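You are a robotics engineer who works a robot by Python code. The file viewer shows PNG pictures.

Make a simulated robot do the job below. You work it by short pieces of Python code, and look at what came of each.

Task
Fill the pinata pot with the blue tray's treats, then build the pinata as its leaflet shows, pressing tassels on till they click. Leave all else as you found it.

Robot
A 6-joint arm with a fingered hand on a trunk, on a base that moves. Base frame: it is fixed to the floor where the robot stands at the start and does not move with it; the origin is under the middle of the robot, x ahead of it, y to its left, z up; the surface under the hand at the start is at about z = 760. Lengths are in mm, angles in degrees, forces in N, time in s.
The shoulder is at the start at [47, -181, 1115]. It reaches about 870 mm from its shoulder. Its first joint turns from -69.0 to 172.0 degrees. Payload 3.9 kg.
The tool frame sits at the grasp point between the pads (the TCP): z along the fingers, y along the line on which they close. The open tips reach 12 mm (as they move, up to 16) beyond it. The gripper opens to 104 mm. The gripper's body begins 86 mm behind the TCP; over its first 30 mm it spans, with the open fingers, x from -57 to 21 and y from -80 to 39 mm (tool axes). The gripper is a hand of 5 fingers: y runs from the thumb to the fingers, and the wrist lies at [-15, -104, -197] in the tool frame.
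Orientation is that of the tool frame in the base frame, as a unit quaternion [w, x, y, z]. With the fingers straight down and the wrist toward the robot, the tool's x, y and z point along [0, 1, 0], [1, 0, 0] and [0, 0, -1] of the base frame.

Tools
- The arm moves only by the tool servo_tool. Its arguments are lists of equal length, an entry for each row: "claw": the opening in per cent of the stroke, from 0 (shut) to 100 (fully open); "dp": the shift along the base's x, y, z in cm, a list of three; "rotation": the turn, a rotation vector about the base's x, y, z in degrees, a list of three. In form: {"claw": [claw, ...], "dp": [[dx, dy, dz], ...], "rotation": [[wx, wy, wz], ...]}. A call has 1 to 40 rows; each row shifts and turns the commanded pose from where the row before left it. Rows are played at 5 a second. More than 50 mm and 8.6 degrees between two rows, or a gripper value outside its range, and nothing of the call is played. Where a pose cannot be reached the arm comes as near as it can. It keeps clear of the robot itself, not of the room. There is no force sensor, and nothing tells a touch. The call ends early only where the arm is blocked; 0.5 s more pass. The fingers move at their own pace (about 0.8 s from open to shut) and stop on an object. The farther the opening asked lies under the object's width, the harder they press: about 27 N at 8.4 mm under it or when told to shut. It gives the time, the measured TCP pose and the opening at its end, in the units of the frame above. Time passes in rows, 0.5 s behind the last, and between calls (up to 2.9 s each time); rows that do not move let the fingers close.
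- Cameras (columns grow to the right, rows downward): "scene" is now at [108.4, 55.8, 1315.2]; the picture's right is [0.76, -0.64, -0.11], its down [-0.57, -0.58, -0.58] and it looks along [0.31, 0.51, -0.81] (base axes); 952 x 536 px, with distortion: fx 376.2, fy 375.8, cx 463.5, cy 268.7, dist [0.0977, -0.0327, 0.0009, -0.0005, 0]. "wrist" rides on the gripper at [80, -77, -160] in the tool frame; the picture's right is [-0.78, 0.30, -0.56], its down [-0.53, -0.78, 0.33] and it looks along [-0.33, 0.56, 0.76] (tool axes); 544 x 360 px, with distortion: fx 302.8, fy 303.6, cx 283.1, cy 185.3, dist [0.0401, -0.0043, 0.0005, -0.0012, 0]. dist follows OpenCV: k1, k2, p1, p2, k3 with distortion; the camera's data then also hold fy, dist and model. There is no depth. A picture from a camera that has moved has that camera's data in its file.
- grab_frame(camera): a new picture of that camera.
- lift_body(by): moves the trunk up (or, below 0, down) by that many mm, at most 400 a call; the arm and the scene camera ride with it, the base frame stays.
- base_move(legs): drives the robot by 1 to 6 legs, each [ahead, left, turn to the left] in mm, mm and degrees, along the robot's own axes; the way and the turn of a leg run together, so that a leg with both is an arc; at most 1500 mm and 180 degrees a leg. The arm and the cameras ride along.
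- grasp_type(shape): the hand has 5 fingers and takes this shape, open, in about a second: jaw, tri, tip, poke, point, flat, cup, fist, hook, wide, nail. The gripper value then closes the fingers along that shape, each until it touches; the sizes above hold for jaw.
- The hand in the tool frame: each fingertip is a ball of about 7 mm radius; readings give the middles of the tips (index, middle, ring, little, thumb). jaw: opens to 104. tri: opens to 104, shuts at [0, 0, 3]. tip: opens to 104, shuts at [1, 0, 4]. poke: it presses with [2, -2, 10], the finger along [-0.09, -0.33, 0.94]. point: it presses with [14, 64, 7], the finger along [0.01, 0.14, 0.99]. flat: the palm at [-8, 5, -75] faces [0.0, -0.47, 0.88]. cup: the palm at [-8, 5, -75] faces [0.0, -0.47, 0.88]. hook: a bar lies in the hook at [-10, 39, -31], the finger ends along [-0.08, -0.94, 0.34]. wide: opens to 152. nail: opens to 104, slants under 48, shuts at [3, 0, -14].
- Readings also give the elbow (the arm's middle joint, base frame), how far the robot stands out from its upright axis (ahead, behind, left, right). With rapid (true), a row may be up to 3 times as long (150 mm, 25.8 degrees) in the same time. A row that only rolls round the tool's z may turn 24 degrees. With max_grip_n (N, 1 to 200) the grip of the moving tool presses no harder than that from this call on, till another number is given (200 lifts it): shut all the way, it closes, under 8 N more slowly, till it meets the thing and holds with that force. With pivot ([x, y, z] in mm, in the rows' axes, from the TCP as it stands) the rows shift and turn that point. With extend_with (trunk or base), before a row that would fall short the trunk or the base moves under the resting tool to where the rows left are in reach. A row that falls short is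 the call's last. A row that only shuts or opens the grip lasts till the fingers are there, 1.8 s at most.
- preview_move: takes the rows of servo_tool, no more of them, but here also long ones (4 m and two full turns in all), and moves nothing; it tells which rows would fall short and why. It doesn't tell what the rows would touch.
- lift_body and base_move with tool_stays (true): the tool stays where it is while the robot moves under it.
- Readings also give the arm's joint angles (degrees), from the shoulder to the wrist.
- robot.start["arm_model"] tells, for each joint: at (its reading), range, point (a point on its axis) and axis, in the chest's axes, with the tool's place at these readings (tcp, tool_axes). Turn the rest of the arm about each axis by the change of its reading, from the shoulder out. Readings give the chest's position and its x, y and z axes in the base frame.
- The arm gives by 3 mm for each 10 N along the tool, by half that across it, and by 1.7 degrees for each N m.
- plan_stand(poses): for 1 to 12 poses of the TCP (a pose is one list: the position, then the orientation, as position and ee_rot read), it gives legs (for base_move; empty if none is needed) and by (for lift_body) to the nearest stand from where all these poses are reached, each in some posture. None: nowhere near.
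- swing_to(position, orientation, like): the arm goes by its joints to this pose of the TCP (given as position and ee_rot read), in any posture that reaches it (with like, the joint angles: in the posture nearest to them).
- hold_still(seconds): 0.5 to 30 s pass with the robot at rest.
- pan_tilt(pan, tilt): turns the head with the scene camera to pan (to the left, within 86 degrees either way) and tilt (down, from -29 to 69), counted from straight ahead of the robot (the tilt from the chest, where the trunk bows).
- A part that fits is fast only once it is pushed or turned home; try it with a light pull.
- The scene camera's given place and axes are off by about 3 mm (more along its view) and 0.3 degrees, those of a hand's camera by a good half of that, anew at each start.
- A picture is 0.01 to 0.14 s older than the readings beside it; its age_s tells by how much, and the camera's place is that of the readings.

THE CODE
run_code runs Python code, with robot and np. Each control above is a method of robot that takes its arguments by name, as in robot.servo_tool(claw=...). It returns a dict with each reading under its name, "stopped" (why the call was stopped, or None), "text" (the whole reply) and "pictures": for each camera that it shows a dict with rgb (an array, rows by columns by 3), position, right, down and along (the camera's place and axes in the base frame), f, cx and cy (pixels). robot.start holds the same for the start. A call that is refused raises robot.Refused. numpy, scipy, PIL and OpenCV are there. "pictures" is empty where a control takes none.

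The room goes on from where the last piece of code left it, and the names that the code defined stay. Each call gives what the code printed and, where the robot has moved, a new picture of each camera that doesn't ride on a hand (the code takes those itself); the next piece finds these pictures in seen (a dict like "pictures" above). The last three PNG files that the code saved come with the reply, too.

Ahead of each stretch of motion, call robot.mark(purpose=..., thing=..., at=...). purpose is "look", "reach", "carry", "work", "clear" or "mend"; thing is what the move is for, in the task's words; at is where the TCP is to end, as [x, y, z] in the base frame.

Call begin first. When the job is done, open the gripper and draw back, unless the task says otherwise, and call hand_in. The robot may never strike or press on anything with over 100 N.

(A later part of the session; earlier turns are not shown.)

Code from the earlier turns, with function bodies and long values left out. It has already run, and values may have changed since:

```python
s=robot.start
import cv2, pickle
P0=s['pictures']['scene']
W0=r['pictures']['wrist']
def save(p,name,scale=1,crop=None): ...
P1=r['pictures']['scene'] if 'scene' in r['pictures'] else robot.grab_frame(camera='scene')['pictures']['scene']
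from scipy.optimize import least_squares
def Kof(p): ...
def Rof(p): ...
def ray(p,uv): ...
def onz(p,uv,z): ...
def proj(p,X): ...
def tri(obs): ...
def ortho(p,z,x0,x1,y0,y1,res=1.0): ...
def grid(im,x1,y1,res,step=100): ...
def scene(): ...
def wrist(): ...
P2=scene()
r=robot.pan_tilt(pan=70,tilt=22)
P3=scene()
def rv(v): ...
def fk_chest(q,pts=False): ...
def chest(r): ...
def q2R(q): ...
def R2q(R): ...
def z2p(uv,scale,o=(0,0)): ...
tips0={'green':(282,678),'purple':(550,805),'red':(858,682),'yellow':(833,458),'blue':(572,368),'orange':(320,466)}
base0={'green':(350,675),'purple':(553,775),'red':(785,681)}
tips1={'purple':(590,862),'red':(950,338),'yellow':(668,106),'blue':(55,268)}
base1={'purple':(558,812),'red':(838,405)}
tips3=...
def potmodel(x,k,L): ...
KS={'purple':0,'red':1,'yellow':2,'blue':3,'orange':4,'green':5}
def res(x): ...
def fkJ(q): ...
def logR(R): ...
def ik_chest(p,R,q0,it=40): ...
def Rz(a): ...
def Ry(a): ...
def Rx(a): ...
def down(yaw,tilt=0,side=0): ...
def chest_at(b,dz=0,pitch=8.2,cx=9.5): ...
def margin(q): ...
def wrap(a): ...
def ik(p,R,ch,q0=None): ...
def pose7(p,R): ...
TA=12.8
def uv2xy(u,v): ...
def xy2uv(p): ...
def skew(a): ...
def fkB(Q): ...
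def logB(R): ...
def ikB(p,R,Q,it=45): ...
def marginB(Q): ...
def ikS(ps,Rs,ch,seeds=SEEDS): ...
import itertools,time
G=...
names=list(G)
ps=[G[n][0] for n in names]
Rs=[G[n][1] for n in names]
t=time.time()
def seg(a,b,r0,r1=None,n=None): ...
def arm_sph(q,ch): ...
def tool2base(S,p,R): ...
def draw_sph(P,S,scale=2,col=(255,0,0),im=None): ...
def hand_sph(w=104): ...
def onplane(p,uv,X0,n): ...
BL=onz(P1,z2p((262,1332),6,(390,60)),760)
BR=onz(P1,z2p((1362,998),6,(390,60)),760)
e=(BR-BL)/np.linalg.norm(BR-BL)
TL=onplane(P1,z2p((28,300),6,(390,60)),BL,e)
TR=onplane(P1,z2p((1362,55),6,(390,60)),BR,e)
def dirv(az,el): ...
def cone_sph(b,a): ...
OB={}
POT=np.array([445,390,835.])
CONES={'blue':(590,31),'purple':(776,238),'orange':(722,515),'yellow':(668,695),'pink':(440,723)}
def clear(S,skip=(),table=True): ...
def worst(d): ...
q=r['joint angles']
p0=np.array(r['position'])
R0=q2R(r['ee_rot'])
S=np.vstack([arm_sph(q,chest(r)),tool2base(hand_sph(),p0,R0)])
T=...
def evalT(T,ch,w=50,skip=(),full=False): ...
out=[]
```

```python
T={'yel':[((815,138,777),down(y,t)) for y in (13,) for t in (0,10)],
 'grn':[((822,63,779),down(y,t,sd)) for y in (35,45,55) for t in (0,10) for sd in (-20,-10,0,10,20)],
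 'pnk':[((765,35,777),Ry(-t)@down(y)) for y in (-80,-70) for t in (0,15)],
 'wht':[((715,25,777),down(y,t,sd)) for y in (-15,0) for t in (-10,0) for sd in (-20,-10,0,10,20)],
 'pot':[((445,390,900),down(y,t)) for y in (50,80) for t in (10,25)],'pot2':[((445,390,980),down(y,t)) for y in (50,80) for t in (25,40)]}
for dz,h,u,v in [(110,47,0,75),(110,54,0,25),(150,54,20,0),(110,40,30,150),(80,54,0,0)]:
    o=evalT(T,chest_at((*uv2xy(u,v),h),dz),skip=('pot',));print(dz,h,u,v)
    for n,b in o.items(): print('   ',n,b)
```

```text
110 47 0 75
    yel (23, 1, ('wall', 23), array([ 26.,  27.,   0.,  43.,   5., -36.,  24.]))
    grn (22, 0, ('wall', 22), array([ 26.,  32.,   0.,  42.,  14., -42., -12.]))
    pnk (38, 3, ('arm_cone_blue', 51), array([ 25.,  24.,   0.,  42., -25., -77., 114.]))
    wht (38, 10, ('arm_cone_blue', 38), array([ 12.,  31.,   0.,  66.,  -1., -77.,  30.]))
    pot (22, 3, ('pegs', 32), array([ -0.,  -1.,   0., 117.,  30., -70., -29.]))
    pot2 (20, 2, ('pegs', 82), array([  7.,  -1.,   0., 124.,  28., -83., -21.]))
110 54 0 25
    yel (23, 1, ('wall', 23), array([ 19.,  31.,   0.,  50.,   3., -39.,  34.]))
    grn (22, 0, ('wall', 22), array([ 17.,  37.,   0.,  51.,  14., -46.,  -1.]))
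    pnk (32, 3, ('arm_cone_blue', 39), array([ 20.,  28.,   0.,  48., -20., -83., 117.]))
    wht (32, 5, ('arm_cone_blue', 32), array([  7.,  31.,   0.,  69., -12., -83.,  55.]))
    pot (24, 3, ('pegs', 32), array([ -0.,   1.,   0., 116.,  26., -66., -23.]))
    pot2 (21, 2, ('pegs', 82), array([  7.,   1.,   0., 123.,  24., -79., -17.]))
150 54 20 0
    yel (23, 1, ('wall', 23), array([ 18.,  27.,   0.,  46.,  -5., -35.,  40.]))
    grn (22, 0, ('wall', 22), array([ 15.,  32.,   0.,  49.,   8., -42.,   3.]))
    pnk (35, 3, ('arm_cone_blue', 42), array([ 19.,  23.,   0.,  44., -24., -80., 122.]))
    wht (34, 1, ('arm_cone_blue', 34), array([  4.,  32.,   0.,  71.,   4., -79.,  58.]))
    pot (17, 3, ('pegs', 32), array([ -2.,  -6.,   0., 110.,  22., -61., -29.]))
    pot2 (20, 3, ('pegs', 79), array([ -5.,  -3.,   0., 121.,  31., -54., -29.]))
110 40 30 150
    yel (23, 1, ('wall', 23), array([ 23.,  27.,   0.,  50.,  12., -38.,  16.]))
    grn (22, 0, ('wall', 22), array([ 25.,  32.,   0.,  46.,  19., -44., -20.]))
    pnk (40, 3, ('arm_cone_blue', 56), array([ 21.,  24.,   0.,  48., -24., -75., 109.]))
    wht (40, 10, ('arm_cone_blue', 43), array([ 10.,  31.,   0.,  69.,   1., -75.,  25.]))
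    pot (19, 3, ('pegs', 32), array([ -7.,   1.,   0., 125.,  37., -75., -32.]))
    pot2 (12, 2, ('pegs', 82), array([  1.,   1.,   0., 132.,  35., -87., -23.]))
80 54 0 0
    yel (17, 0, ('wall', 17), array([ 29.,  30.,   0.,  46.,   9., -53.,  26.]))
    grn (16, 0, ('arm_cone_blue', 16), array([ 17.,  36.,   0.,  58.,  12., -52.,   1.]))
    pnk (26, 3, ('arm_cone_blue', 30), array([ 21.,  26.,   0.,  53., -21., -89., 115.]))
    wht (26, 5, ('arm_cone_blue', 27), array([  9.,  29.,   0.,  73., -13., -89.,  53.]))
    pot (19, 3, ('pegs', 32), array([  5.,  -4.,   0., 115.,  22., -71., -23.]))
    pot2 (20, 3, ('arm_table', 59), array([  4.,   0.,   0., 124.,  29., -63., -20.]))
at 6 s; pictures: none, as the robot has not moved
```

```python
ST={}
def upd(r):
    ST['r']=r;ST['p']=np.array(r['position'],float);ST['R']=q2R(r['ee_rot']);ST['q']=np.array(r['joint angles'],float);ST['ch']=chest(r);ST['b']=np.array(r['robot x, y, heading'],float);ST['w']=r['grip_width']
    return r
def brief(r=None):
    r=r or ST['r'];print('t',r['time_s'],'p',r['position'],'rot',r['ee_rot'],'w',r['grip_width'],'q',r['joint angles'],'base',r['robot x, y, heading'],'stopped',r['stopped'])
def leg_to(b1,b0=None):
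    b0=ST['b'] if b0 is None else b0;d=(Rz(-b0[2])@np.array([b1[0]-b0[0],b1[1]-b0[1],0]))[:2];th=np.radians(b1[2]-b0[2])
    if abs(th)>1e-4: d=np.linalg.solve(np.array([[np.sin(th),-(1-np.cos(th))],[1-np.cos(th),np.sin(th)]])/th,d)
    return [float(d[0]),float(d[1]),float(b1[2]-b0[2])]
upd(r)
robot.mark(purpose='reach',thing='treats on the blue tray',at=[540,210,1049])
r=upd(robot.lift_body(by=110));print(r['text'])
r=upd(robot.base_move(legs=[leg_to((*uv2xy(0,75),47))]));print(r['text'])
r=upd(robot.pan_tilt(pan=-27,tilt=47));brief()
P4=scene();W4=wrist();save(P4,'a.png',2);save(W4,'b.png',2)
```

```text
time_s: 8.1
position: [479.5, -314.6, 1046.7]
ee_rot: [0.0, 0.707, 0.707, 0.001]
grip_width: 103.3
shape: jaw
fingertips: [[6.0, 58.1, 3.0], [-10.9, 58.5, 4.2], [-28.5, 60.1, 0.1], [-42.7, 56.1, -19.1], [-0.4, -59.1, 2.3]]
joint angles: [32.3, 27.6, 0.0, 124.4, 29.9, -113.1, 16.5]
elbow: [194.0, -331.5, 994.1]
trunk travel left (down, up): [-335.0, 122.0]
robot x, y, heading: [-0.3, -1.4, -0.3]
stands out: [556.0, 284.0, 284.0, 408.0]
chest position: [-17.4, -3.9, 1230.4]
chest axes: [[0.9991, 0.0001, -0.0422], [0.0, 1.0, 0.003], [0.0422, -0.003, 0.9991]]
head pan, tilt: [69.9, 22.0]
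time_s: 10.8
position: [538.2, 216.9, 1048.1]
ee_rot: [-0.001, 0.36, 0.933, 0.0]
grip_width: 103.3
shape: jaw
fingertips: [[6.0, 58.1, 3.0], [-10.9, 58.5, 4.2], [-28.5, 60.1, 0.1], [-42.7, 56.1, -19.1], [-0.4, -59.1, 2.3]]
joint angles: [32.4, 27.6, 0.0, 124.3, 29.9, -113.3, 16.4]
elbow: [358.0, -7.9, 989.7]
trunk travel left (down, up): [-335.0, 123.0]
robot x, y, heading: [-21.2, 72.1, 47.9]
stands out: [555.0, 323.0, 284.0, 408.0]
chest position: [-26.5, 57.3, 1231.0]
chest axes: [[0.6724, 0.739, -0.0418], [-0.7396, 0.6731, 0.0034], [0.0306, 0.0287, 0.9991]]
head pan, tilt: [69.9, 22.0]
t 12.9 p [538.4, 218.1, 1048.0] rot [0.0, 0.361, 0.932, 0.0] w 103.3 q [32.5, 27.5, 0.0, 124.3, 29.8, -113.4, 16.4] base [-21.2, 72.1, 47.9] stopped None
at 13 s; pictures: scene, a.png, b.png
```

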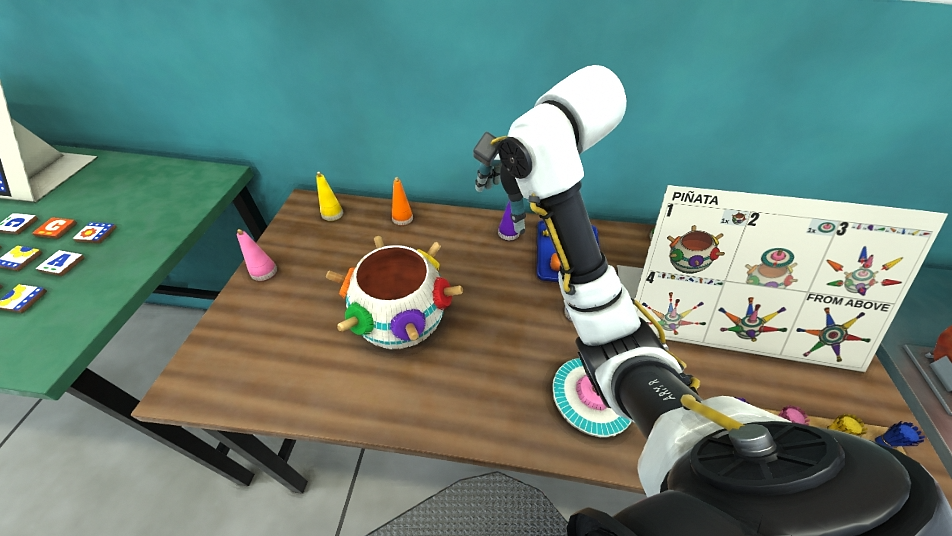

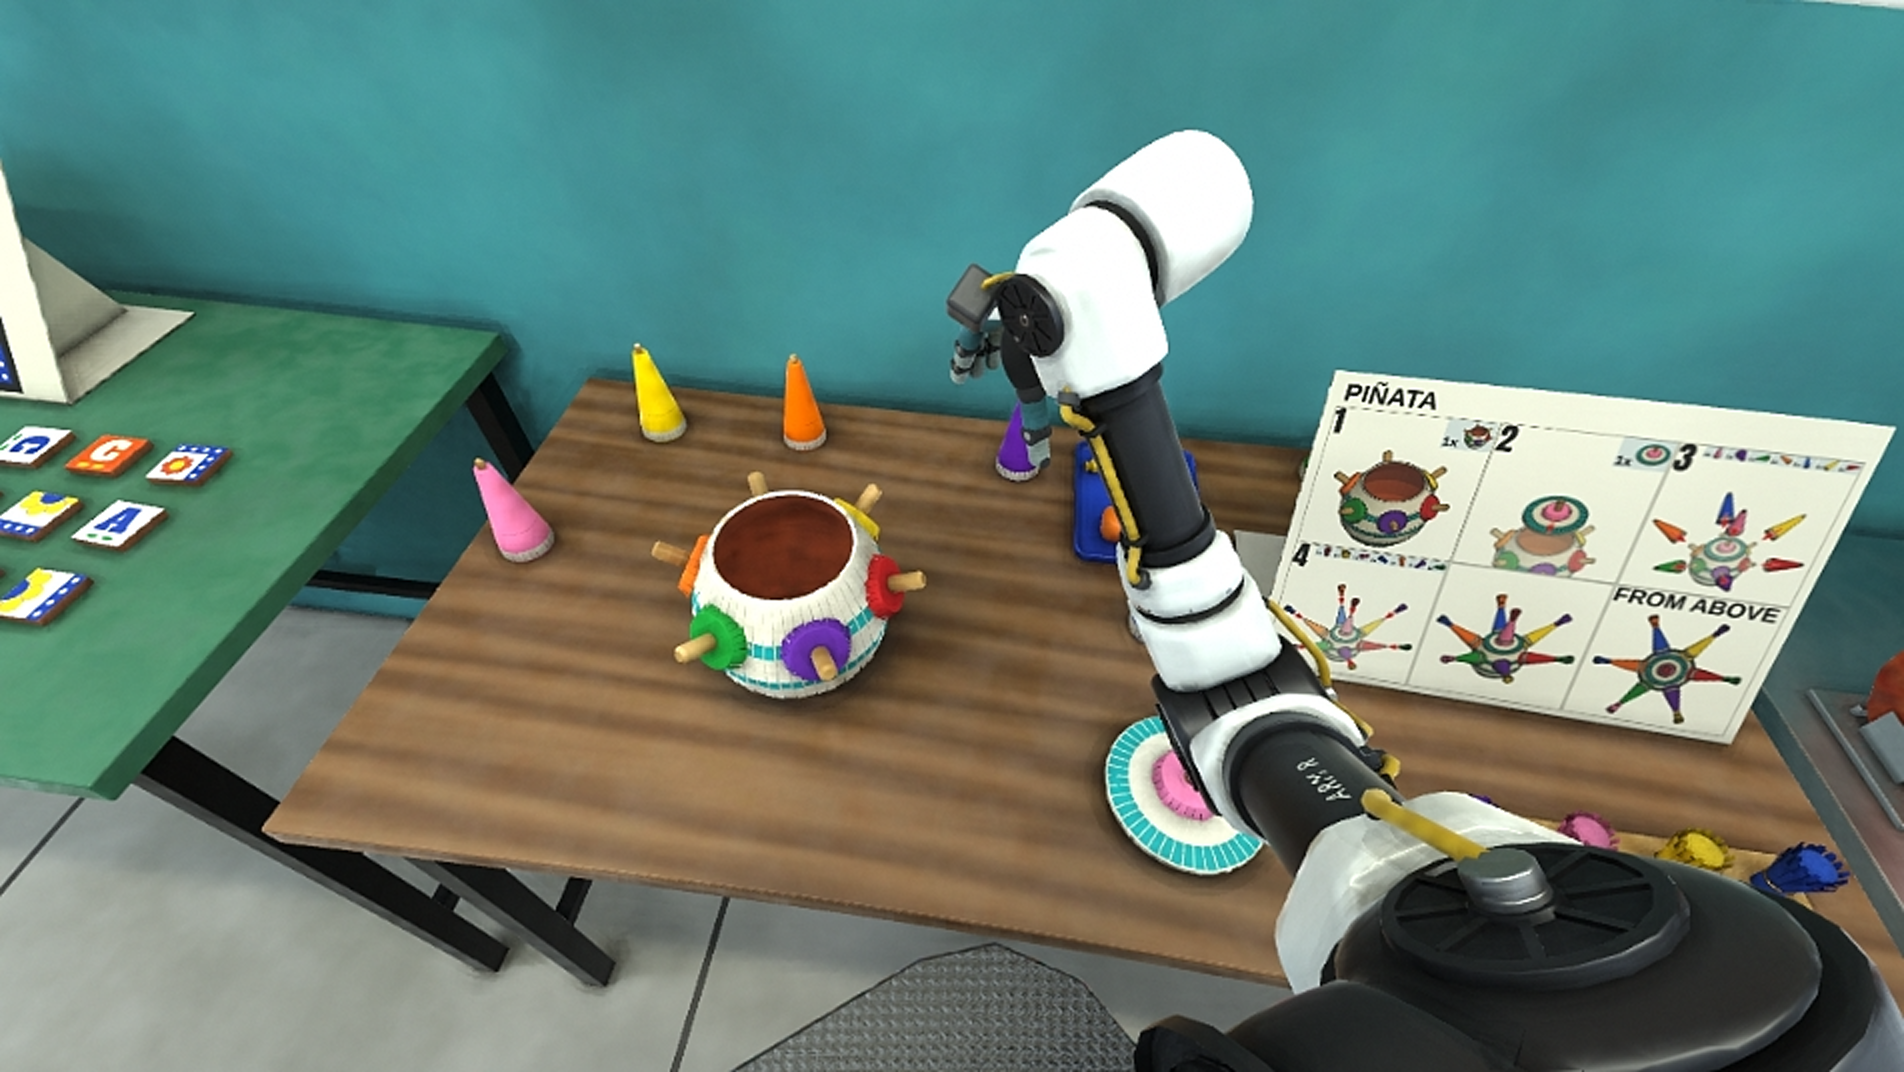

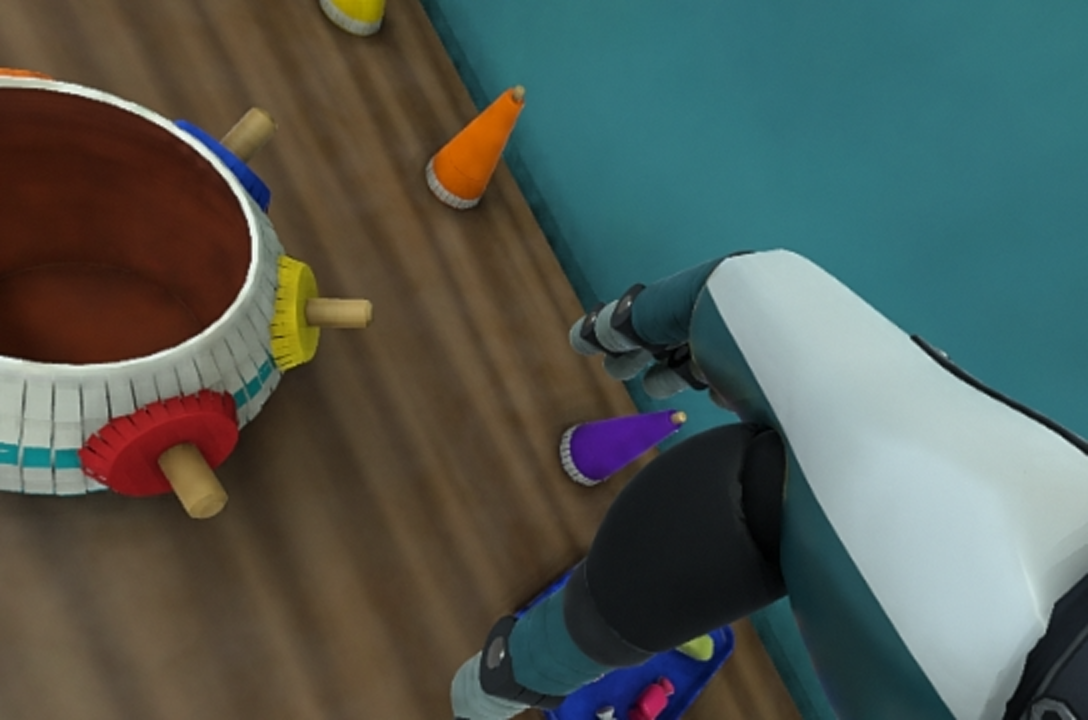

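```python
save(P4,'a.png',8,(600,190,700,290))
save(P4,'b.png',8,(315,225,475,360))
save(W4,'c.png',5,(0,0,290,280))
print({a:b for a,b in P4.items() if a!='rgb'},onz(P4,(651,236),760))
```

```text
{'position': array([  68. ,  107.7, 1437.1]), 'right': array([ 0.4, -0.9,  0. ]), 'down': array([-0.7, -0.3, -0.7]), 'along': array([ 0.6,  0.2, -0.8]), 'f': 376.2, 'cx': 463.5, 'cy': 268.7, 'fy': 375.8, 'dist': array([ 0.1, -0. ,  0. , -0. ,  0. ]), 'model': 'radial', 'age_s': 0.117} [ 896.2 -101.2  760. ]
at 13 s; pictures: a.png, b.png, c.png
```

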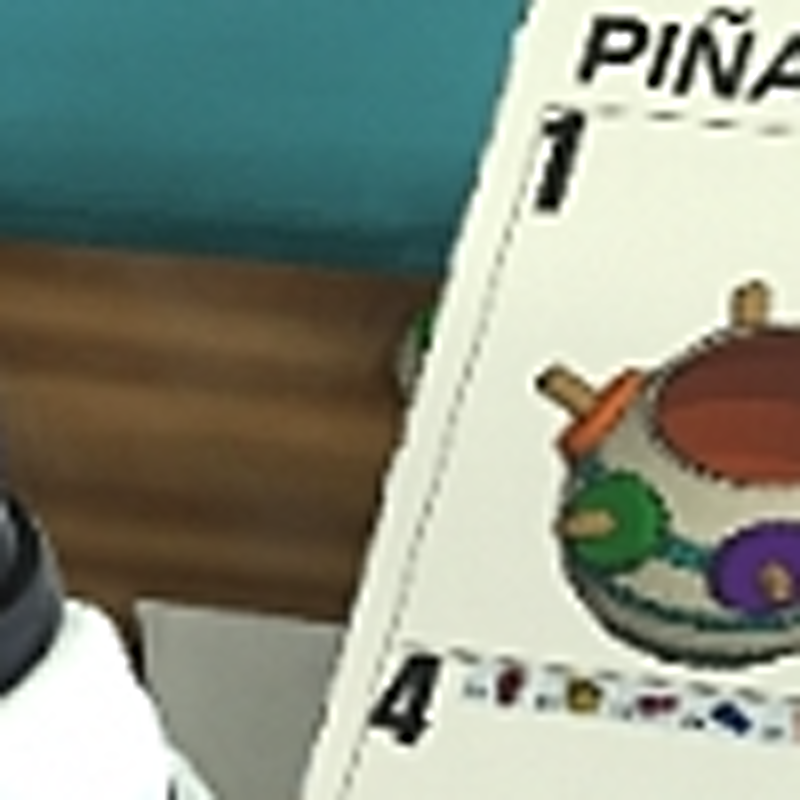

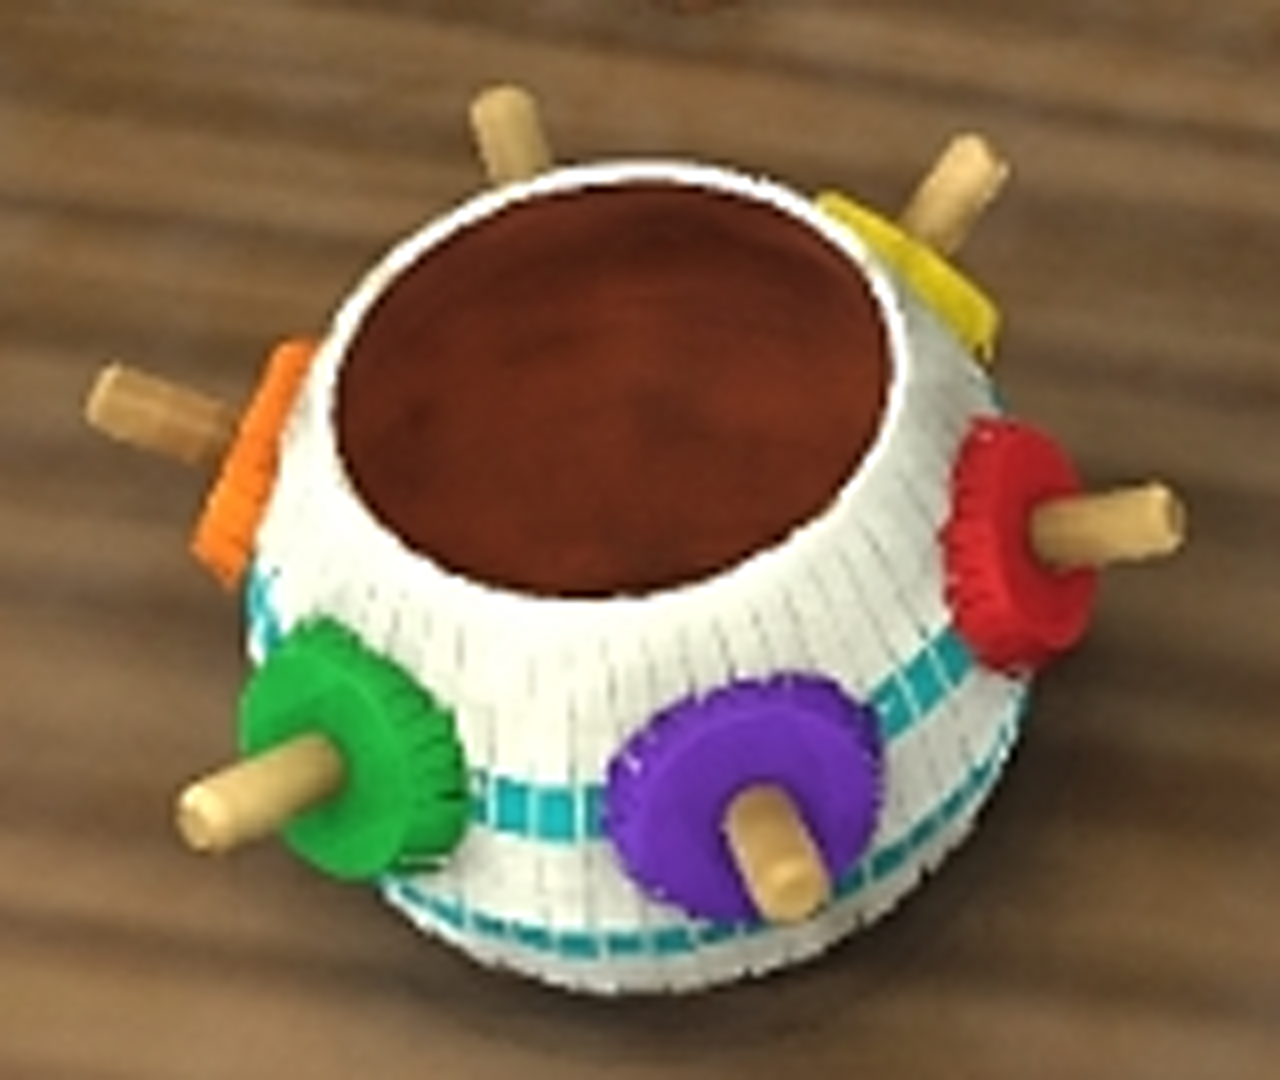

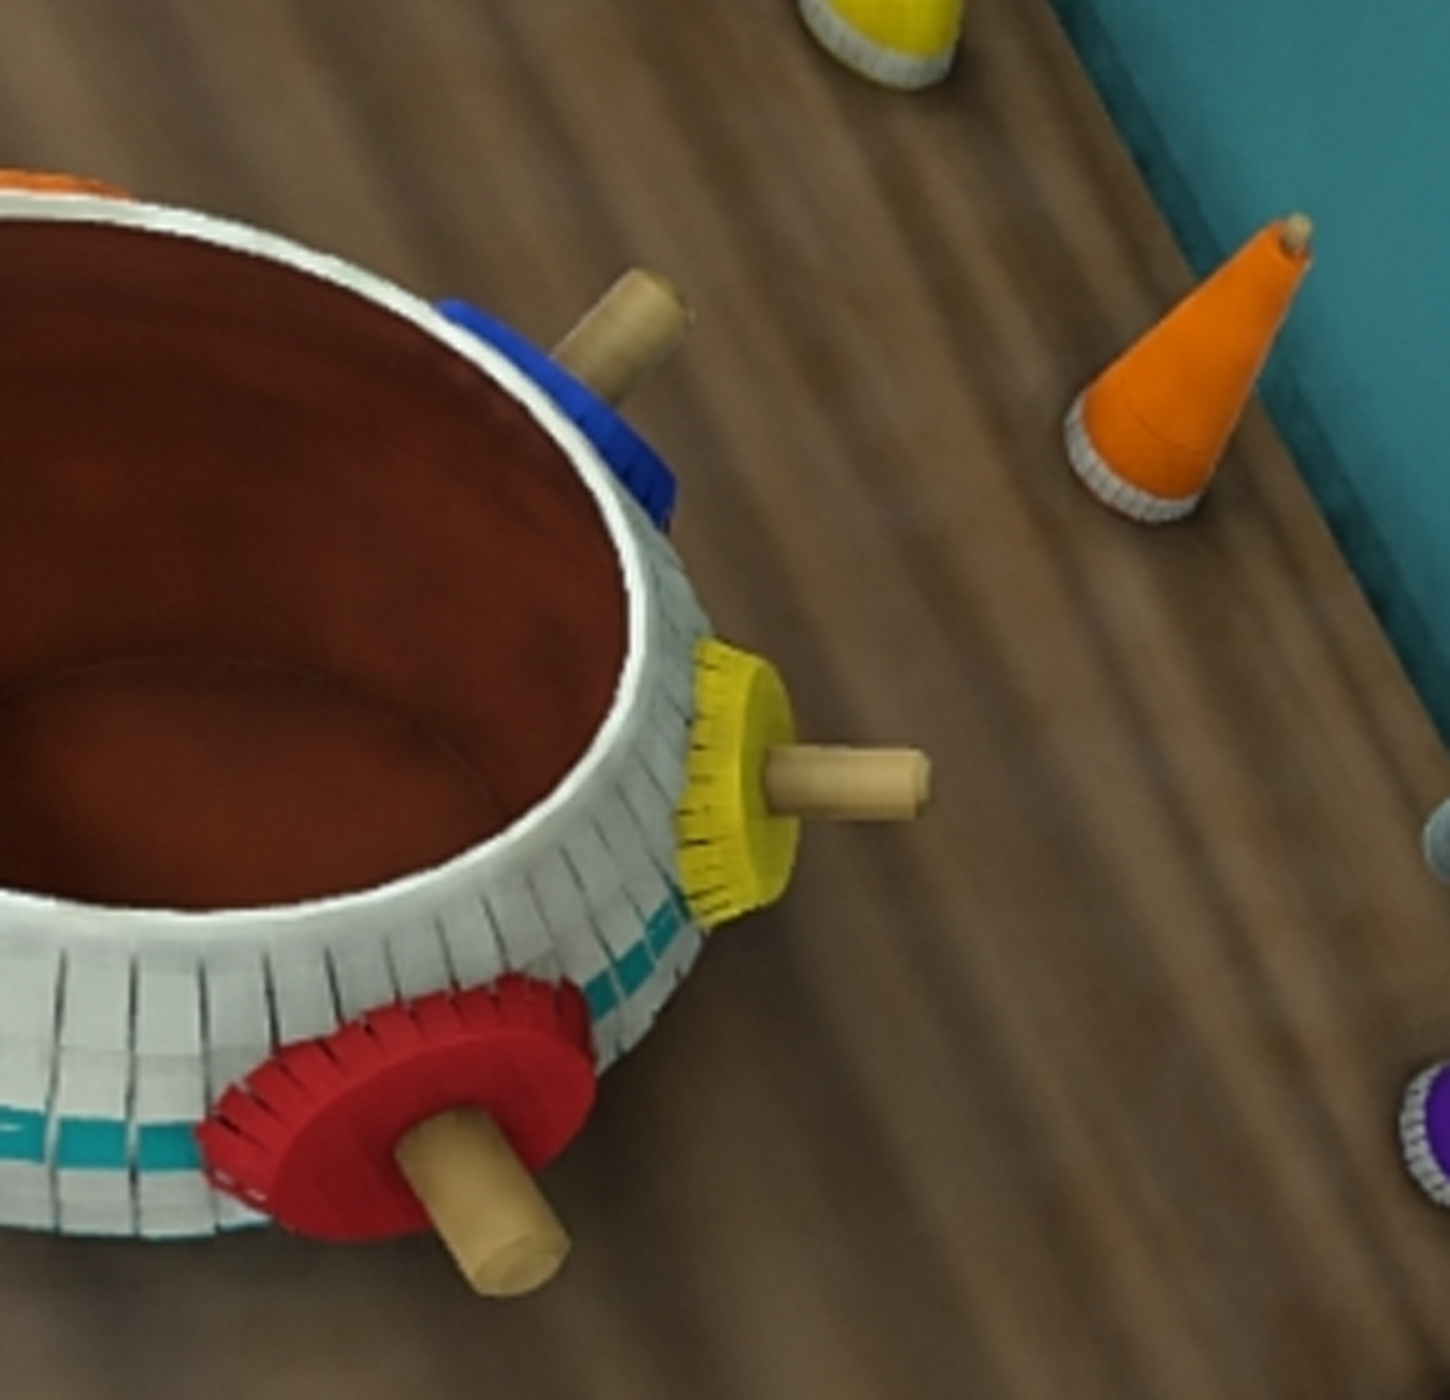

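```python
CAL={'scene':np.zeros(6),'wrist':np.zeros(6)}
def kind(P): return 'scene' if P['rgb'].shape[1]>600 else 'wrist'
def adj(P,x):
    R=Rof(P);R2=rv(np.radians(x[3:6]))@R
    return {**P,'position':np.array(P['position'])+R.T@x[:3],'right':R2[0],'down':R2[1],'along':R2[2]}
def cal(P): return adj(P,CAL[kind(P)])
PICS={'P0':P0,'P1':P1,'P3':P3,'P4':P4,'W0':W0,'W4':W4}
OBS=[]
def add(pn,D,sc=1,cr=(0,0),sig=0.7):
    for n,uv in D.items(): OBS.append((pn,n,z2p(uv,sc,cr),sig))
add('P0',{'T'+k:v for k,v in tips0.items()},4,(380,50));add('P0',{'B'+k:v for k,v in base0.items()},4,(380,50),1.2)
add('P1',{'T'+k:v for k,v in tips1.items()},5,(0,260),1);add('P1',{'B'+k:v for k,v in base1.items()},5,(0,260),1.5)
add('P3',{'T'+k:v for k,v in tips3.items()},2,(0,0),1.2)
add('P4',{'Tgreen':(200,822),'Tpurple':(795,888),'Tred':(1170,518),'Tyellow':(978,155),'Tblue':(503,100),'Torange':(100,392),'Bgreen':(318,765),'Bpurple':(760,815),'Bred':(1050,538)},8,(315,225),0.6)
add('W4',{'Tred':(522,1262),'Tyellow':(925,783),'Tblue':(665,293),'Bred':(442,1140),'Byellow':(776,780),'c_orange':(1300,222)},5,(0,0),0.7)
add('W4',{'c_purple':(682,417)},2)
add('P0',{'c_pink':(89,234),'c_yellow':(451,65),'c_orange':(774,131)},4,(380,50));add('P0',{'c_purple':(418,135),'c_blue':(940,945)},6,(660,100))
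add('P1',{'c_purple':(482,355),'c_orange':(66,429)},2)
add('P4',{'c_pink':(477,461),'c_yellow':(637,346),'c_orange':(794,357),'TL':(1336,370),'TR':(1896,427),'BR':(1731,745),'tFL':(263,830),'tBL':(589,377)},2)
add('P3',{'c_pink':(1074,632),'c_yellow':(1261,588),'c_orange':(1450,649),'tFL':(811,838),'tBL':(1205,613)},2)
add('P0',{'tFL':(289,241),'tBL':(471,90)},1,sig=1)
add('P1',{'BL':(262,1332),'BR':(1362,998),'TR':(1362,55),'TL':(28,300)},6,(390,60));add('W0',{'BL':(6,178),'BR':(1005,645),'TR':(1512,100)},3,sig=1)
add('P1',{'tpurple':(320,437),'tpink':(560,345),'tred':(575,558),'board':(150,497)},6,(490,230));add('W0',{'tpurple':(322,737),'tpink':(611,802),'tred':(400,1008),'board':(231,648)},3)
def bundle(verbose=True):
    free=sorted({n for _,n,_,_ in OBS if not(n[0] in 'TB' and n[1:] in KS)});pn=sorted({o[0] for o in OBS})
    X0=[tri([(PICS[p],uv) for p,m,uv,_ in OBS if m==n])[0] if sum(m==n for _,m,_,_ in OBS)>1 else onz(*[(PICS[p],uv) for p,m,uv,_ in OBS if m==n][0],800) for n in free]
    x0=np.r_[445,390,830,223,30,135,103,np.zeros(12),np.zeros(6*len(pn)),np.ravel(X0)]
    def unpack(x):
        cams={p:adj(PICS[p],(x[7:13] if kind(PICS[p])=='scene' else x[13:19])+x[19+6*i:25+6*i]) for i,p in enumerate(pn)}
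        X=dict(zip(free,x[19+6*len(pn):].reshape(-1,3)))
        for n,k in KS.items(): X['T'+n]=potmodel(x,k,x[5]);X['B'+n]=potmodel(x,k,x[6])
        return cams,X
    by={p:[o for o in OBS if o[0]==p] for p in pn}
    def res(x):
        cams,X=unpack(x);o=[]
        for p in pn: o.append(((proj(cams[p],np.array([X[a[1]] for a in by[p]]))-np.array([a[2] for a in by[p]]))/np.array([[a[3]] for a in by[p]])).ravel())
        o.append(x[7:19]/np.array([3,3,5,.3,.3,.3,1.7,1.7,2.5,.17,.17,.17]));o.append(x[19:19+6*len(pn)]/np.tile([.6,.6,.6,.08,.08,.08],len(pn)))
        cz=np.array([X[n][2] for n in free if n.startswith('c_')]);o.append((cz-cz.mean())/0.3)
        return np.concatenate(o)
    f=least_squares(res,x0,loss='soft_l1');cams,X=unpack(f.x)
    if verbose:
        print('pot',f.x[:7],'\nscene',f.x[7:13].round(2).tolist(),'wrist',f.x[13:19].round(2).tolist(),'rms',np.sqrt(np.mean(f.fun**2)))
        for i,p in enumerate(pn): print(p,f.x[19+6*i:25+6*i].round(2).tolist())
        for n in free: print(n,X[n])
    return f,cams,X
f,cams,X=bundle()
```

```text
pot [439.7 382.2 826.6 222.9  25.4 140.3 109.3] 
scene [-3.01, -1.53, -6.58, -0.08, -0.01, -0.03] wrist [-0.57, 0.24, 4.55, -0.0, 0.02, 0.07] rms 0.4481035848251806
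P0 [-0.04, 0.03, -0.19, -0.0, 0.0, -0.02]
P1 [0.06, 0.07, -0.03, 0.02, -0.0, -0.02]
P3 [-0.07, -0.15, 0.01, -0.02, -0.0, 0.01]
P4 [-0.04, -0.01, 0.15, 0.0, 0.0, 0.03]
W0 [-0.03, -0.14, -0.01, -0.01, -0.0, -0.02]
W4 [-0.04, 0.18, 0.14, 0.01, 0.01, 0.04]
BL [578.  -67.4 764. ]
BR [ 644.3 -470.9  775.4]
TL [ 726.1  -39.2 1023.9]
TR [ 806.4 -455.5 1022.3]
board [ 481.6 -198.4  764.6]
c_blue [591.4  32.6 889.9]
c_orange [726.9 522.7 889.9]
c_pink [444.4 733.  889.9]
c_purple [778.  241.8 889.9]
c_yellow [673.2 703.6 889.9]
tBL [741.6 878.7 744.1]
tFL [108.  715.4 761.2]
tpink [ 477.8 -311.9  816.1]
tpurple [ 459.2 -234.1  816.7]
tred [ 410.4 -285.8  817.3]
at 13 s; pictures: none, as the robot has not moved
```

```python
CAL['scene']=f.x[7:13].copy();CAL['wrist']=f.x[13:19].copy();PM=f.x[:7].copy()
for n in CONES: CONES[n]=X['c_'+n][:2].copy();OB['cone_'+n]=cone_sph((*CONES[n],762),(0,0,1))
OB['cone_green']=cone_sph((890,-125,762),(0,0,1))
POT=np.array([PM[0],PM[1],832.]);OB['pot']=np.array([[*POT,104]])
OB['pegs']=np.vstack([seg(potmodel(PM,k,100),potmodel(PM,k,136),9) for k in range(6)])
def chest_at(b,dz=0):
    Rb=Rz(b[2]); return np.array([b[0],b[1],0])+Rb@np.array([9.5-0.242*dz,-2.3,1118.8+1.015*dz]),Rb@Ry(-(8.2-0.0527*dz))
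def slerp(R0,R1,t): return rv(logR(R1@R0.T)*t)@R0
def mkpath(wps,v=42,w=7.5,acc=14,vend=None,blend=0.45):
    # wps: list of (p,R,claw); returns rows as absolute poses
    K=[(np.array(a[0],float),a[1],a[2]) for a in wps]
    def lerp(a,b,t): return (a[0]+(b[0]-a[0])*t,slerp(a[1],b[1],t),a[2]+(b[2]-a[2])*t)
    def dist(a,b): return max(np.linalg.norm(a[0]-b[0]),np.degrees(np.linalg.norm(logR(b[1]@a[1].T)))*v/w,1e-6)
    L=[dist(K[i],K[i+1]) for i in range(len(K)-1)];D=[K[0]];cur=K[0]
    for i in range(1,len(K)):
        if i<len(K)-1:
            bl=wps[i][3] if len(wps[i])>3 else 1e9
            a=lerp(K[i],K[i-1],min(blend,bl/L[i-1]));b=lerp(K[i],K[i+1],min(blend,bl/L[i]))
            D+=[lerp(cur,a,t) for t in np.linspace(0,1,12)[1:]]+[lerp(lerp(a,K[i],t),lerp(K[i],b,t),t) for t in np.linspace(0,1,20)[1:]];cur=b
        else: D+=[lerp(cur,K[i],t) for t in np.linspace(0,1,12)[1:]]
    S=np.r_[0,np.cumsum([dist(D[i],D[i+1]) for i in range(len(D)-1)])]
    ss=np.linspace(0,S[-1],600);a2=vend or acc
    vel=np.minimum(v,np.minimum(np.sqrt(2*acc*ss+4),np.sqrt(2*a2*(S[-1]-ss)+2)))
    tt=np.r_[0,np.cumsum(np.diff(ss)/(0.5*(vel[1:]+vel[:-1])))];n=max(1,int(np.ceil(tt[-1])));out=[]
    for s_ in np.interp(np.linspace(0,tt[-1],n+1)[1:],tt,ss):
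        i=min(np.searchsorted(S,s_,'right')-1,len(D)-2);out.append(lerp(D[i],D[i+1],min(1,(s_-S[i])/(S[i+1]-S[i]))))
    return out
CMD={'p':ST['p'].copy(),'R':ST['R'].copy(),'c':100.}
HELD=[None]
def track(path,ch=None,q0=None):
    c,C=ch or ST['ch'];q=np.array([ST['q'] if q0 is None else q0],float);Q=[];E=[]
    for a in path:
        q,e=ikB((C.T@(a[0]-c))[None],(C.T@a[1])[None],q,25);Q.append(q[0].copy());E.append(e[0])
    return np.array(Q),np.array(E)
def check(path,skip=(),ch=None,q0=None,held=None,show=True,hskip=()):
    Q,E=track(path,ch,q0);ch=ch or ST['ch'];held=HELD[0] if held is None else held;res={}
    for i,(a,q) in enumerate(zip(path,Q)):
        d={'hand_'+k:v for k,v in clear(tool2base(hand_sph(a[2]*1.04),a[0],a[1]),skip).items()}
        d.update({'arm_'+k:v for k,v in clear(arm_sph(q,ch)).items()})
        if held is not None: d.update({'held_'+k:v for k,v in clear(tool2base(held,a[0],a[1]),tuple(skip)+tuple(hskip)).items()})
        for k,v in d.items():
            if k not in res or v<res[k][0]: res[k]=(round(float(v)),i)
    m=marginB(Q);dq=np.abs(np.diff(np.vstack([ST['q'] if q0 is None else q0,Q]),axis=0)).max()
    if show: print('rows',len(path),'ikerr',E.max().round(1),'at',E.argmax(),'margin',m.min().round(),'at',m.argmin(),'maxdq',dq.round(),'qend',Q[-1].round(),'\n  near',sorted([(v,k) for k,v in res.items() if v[0]<45]))
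    return Q,E,res
def rows(path,start=None):
    p,R=start or (CMD['p'],CMD['R']);o={'claw':[],'dp':[],'rotation':[]}
    for a in path:
        o['claw'].append(float(np.clip(a[2],0,100)));o['dp'].append([float(x) for x in (a[0]-p)/10]);o['rotation'].append([float(x) for x in np.degrees(logR(a[1]@R.T))]);p,R=a[0],a[1]
    return o
def here(): return (CMD['p'].copy(),CMD['R'].copy(),CMD['c'])
def play(path,**kw):
    for i in range(0,len(path),40):
        pt=path[i:i+40];r=upd(robot.servo_tool(**rows(pt),**kw));CMD.update(p=pt[-1][0].copy(),R=pt[-1][1].copy(),c=pt[-1][2])
        err=ST['p']-CMD['p'];er=np.degrees(logR(ST['R']@CMD['R'].T))
        print('t',r['time_s'],'p',ST['p'],'err',err,er,'w',r['grip_width'],'q',ST['q'].round(),'stopped',r['stopped'])
        if r['stopped'] or np.linalg.norm(err)>15:
            print(r['text']);raise RuntimeError('move fell short')
    return r
def sync(): CMD.update(p=ST['p'].copy(),R=ST['R'].copy())
def pv(path):
    o=robot.preview_move(**rows(path[:40]));print('preview:',o['text'][:600]);return o
c0=cal(P0);c1=cal(P1)
for n,pts in {'yel':[(568,560),(735,583)],'grn':[(850,692),(1080,672)],'pnk':[(948,905),(992,803)],'wht':[(822,925),(995,1020)],'man':[(623,812)]}.items():
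    print(n,[onz(c0,z2p(a,6,(660,100)),775 if n!='man' else 783) for a in pts])
save(ortho(c1,775,640,900,-20,200,0.25),'a.png');save(ortho(c0,775,640,900,-20,200,0.25),'b.png')
```

```text
yel [array([796.5, 156.2, 775. ]), array([815.4, 120.7, 775. ])]
grn [array([793.1,  80.7, 775. ]), array([836.7,  45.1, 775. ])]
pnk [array([735.3,  31.2, 775. ]), array([776.2,  39.3, 775. ])]
wht [array([709.3,  48. , 775. ]), array([706.1,   8.1, 775. ])]
man [array([705.8,  98. , 783. ])]
at 13 s; pictures: a.png, b.png
```

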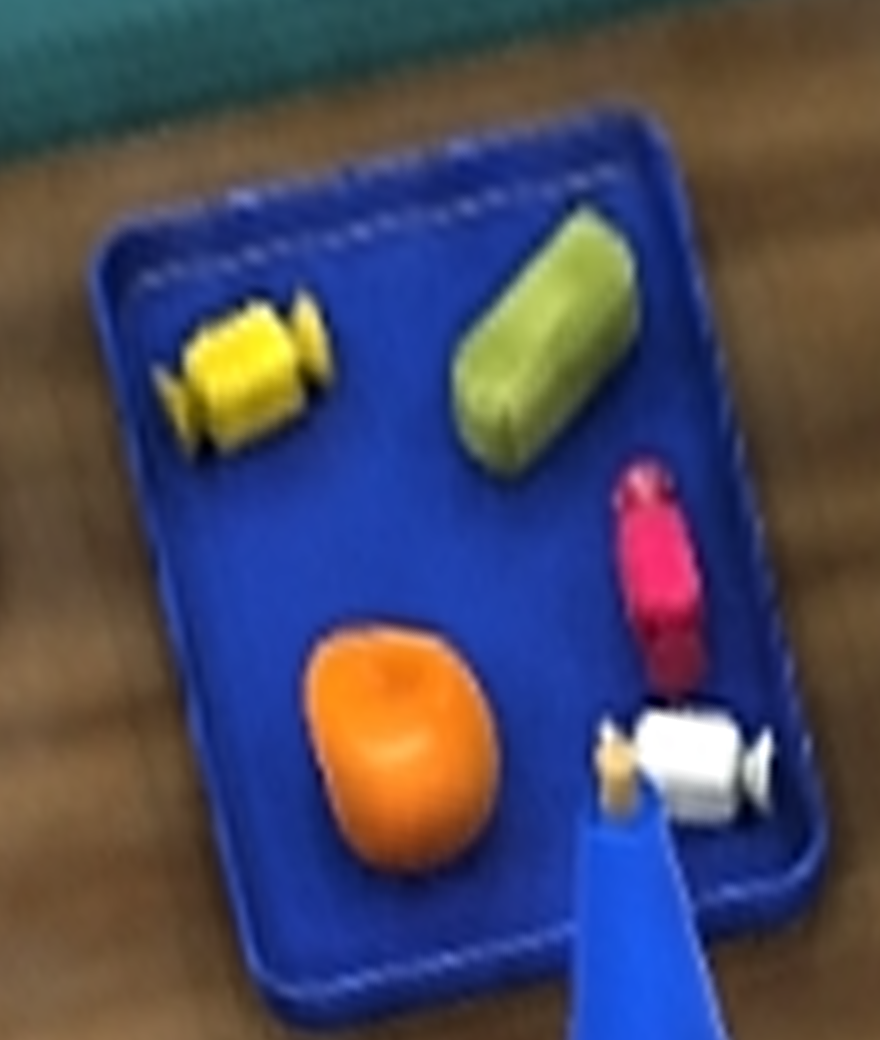

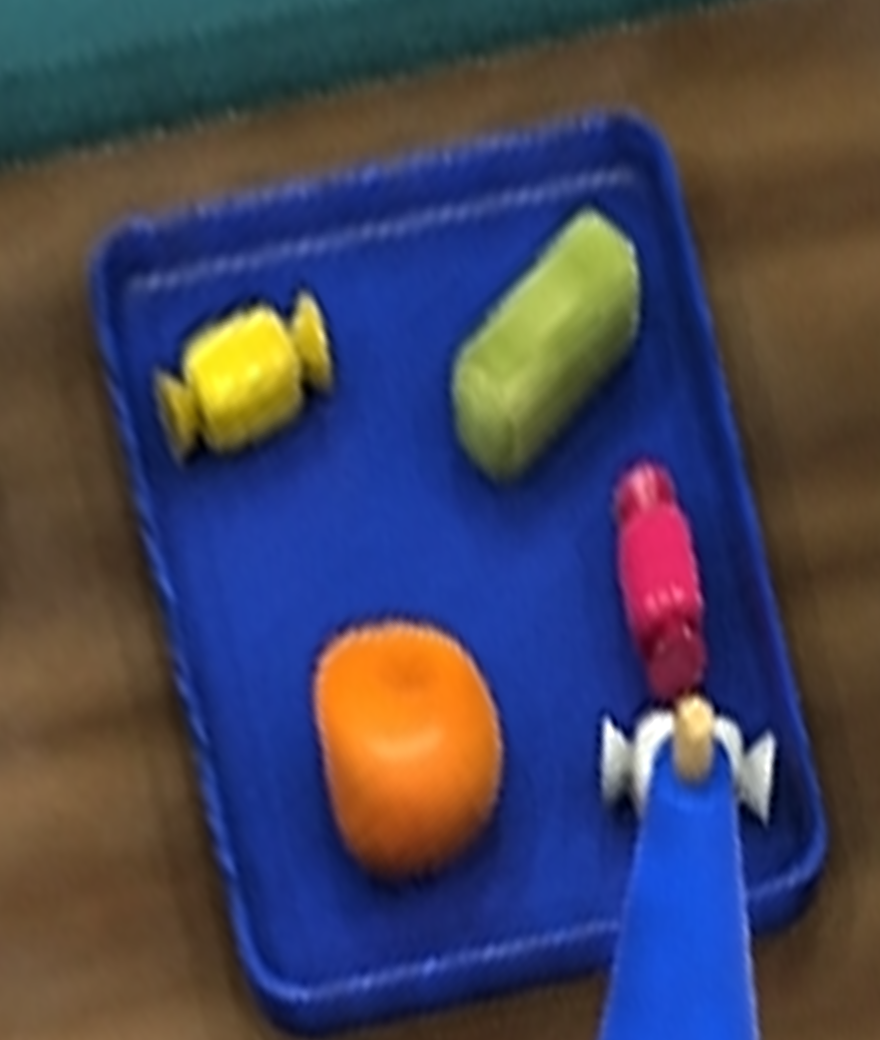

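```python
robot.mark(purpose='reach',thing='orange fruit treat',at=[706,98,783])
r=upd(robot.grasp_type(shape='tri'));print(r['fingertips'],r['grip_width']);sync()
Rm=down(5,0)
path=mkpath([here(),((670,135,990),down(15,8),80),((706,98,885),Rm,70)])
check(path);pv(path)
```

```text
[[8.3, 57.3, 3.3], [-9.3, 58.4, 4.2], [-25.4, -8.9, -50.5], [-36.8, -9.6, -56.0], [-0.4, -59.1, 2.3]] 102.0
rows 10 ikerr 0.0 at 5 margin 4.0 at 0 maxdq 6.0 qend [ 20.  37.   0.  90.  13. -80.  41.] 
  near []
preview: every row is in reach
fingertips at the last pose, as now bent (base frame): [[761.0, 111.0, 884.0], [764.0, 94.0, 883.0], [698.0, 72.0, 937.0], [697.0, 61.0, 943.0], [646.0, 93.0, 885.0]]
at 14 s; pictures: scene
```

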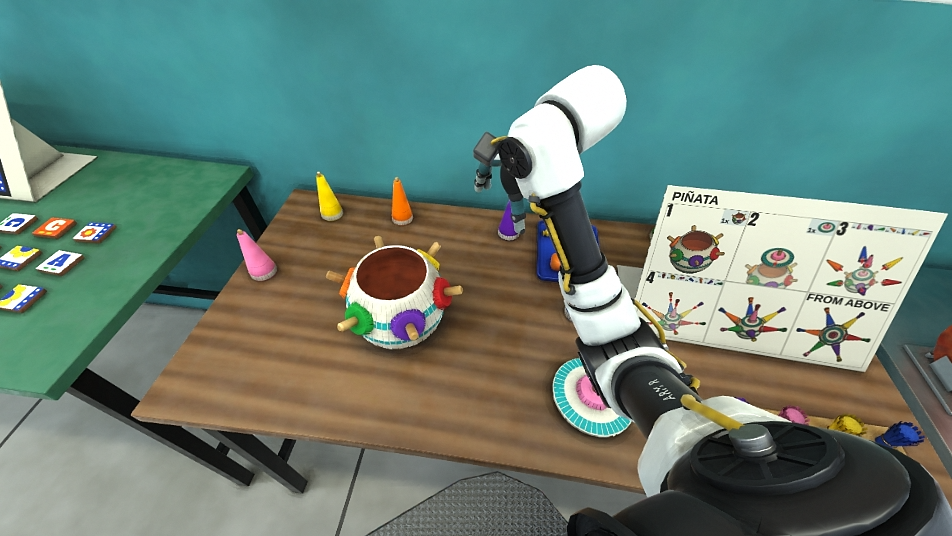

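```python
def hand_sph(w=104):
    h=w/2+7
    S=[seg((0,-h,2),(0,-h*0.7-10,-38),8,11),seg((0,-h*0.7-10,-38),(2,-28,-85),12,18)]
    for x,z in ((8.5,3),(-9,4)):
        S+= [seg((x,h,z),(x,h*0.65+24,z-35),8,10),seg((x,h*0.65+24,z-35),(x,25,-85),10,13)]
    for x,z in ((-26,-50),(-39,-56)):
        S+= [seg((x,-9,z),(x-2,22,z+8),8,10),seg((x-2,22,z+8),(x-3,25,-85),10,12)]
    for x in (2,-18,-38): S+=[seg((x,20,-95),(x*0.5-8,-50,-135),20,24)]
    S+=[seg((-15,-55,-135),(-15,-104,-197),36,42),np.array([[80,-77,-160,26.],[86,-87,-174,24]]),seg((70,-85,-170),(10,-75,-160),14)]
    return np.vstack(S)
play(path);W5=wrist();P5=scene();save(W5,'a.png',3);print(ST['r']['fingertips'])
```

```text
t 17.1 p [703.4  99.  886.1] err [-2.6  1.   1.1] [-0.1  0.1 -0.1] w 73.5 q [ 20.  38.   0.  91.  13. -81.  41.] stopped None
[[9.0, 44.9, 4.7], [-9.5, 42.7, 3.8], [-25.1, -6.9, -54.3], [-37.0, -7.5, -61.2], [0.3, -44.4, 3.1]]
at 17 s; pictures: scene, a.png
```

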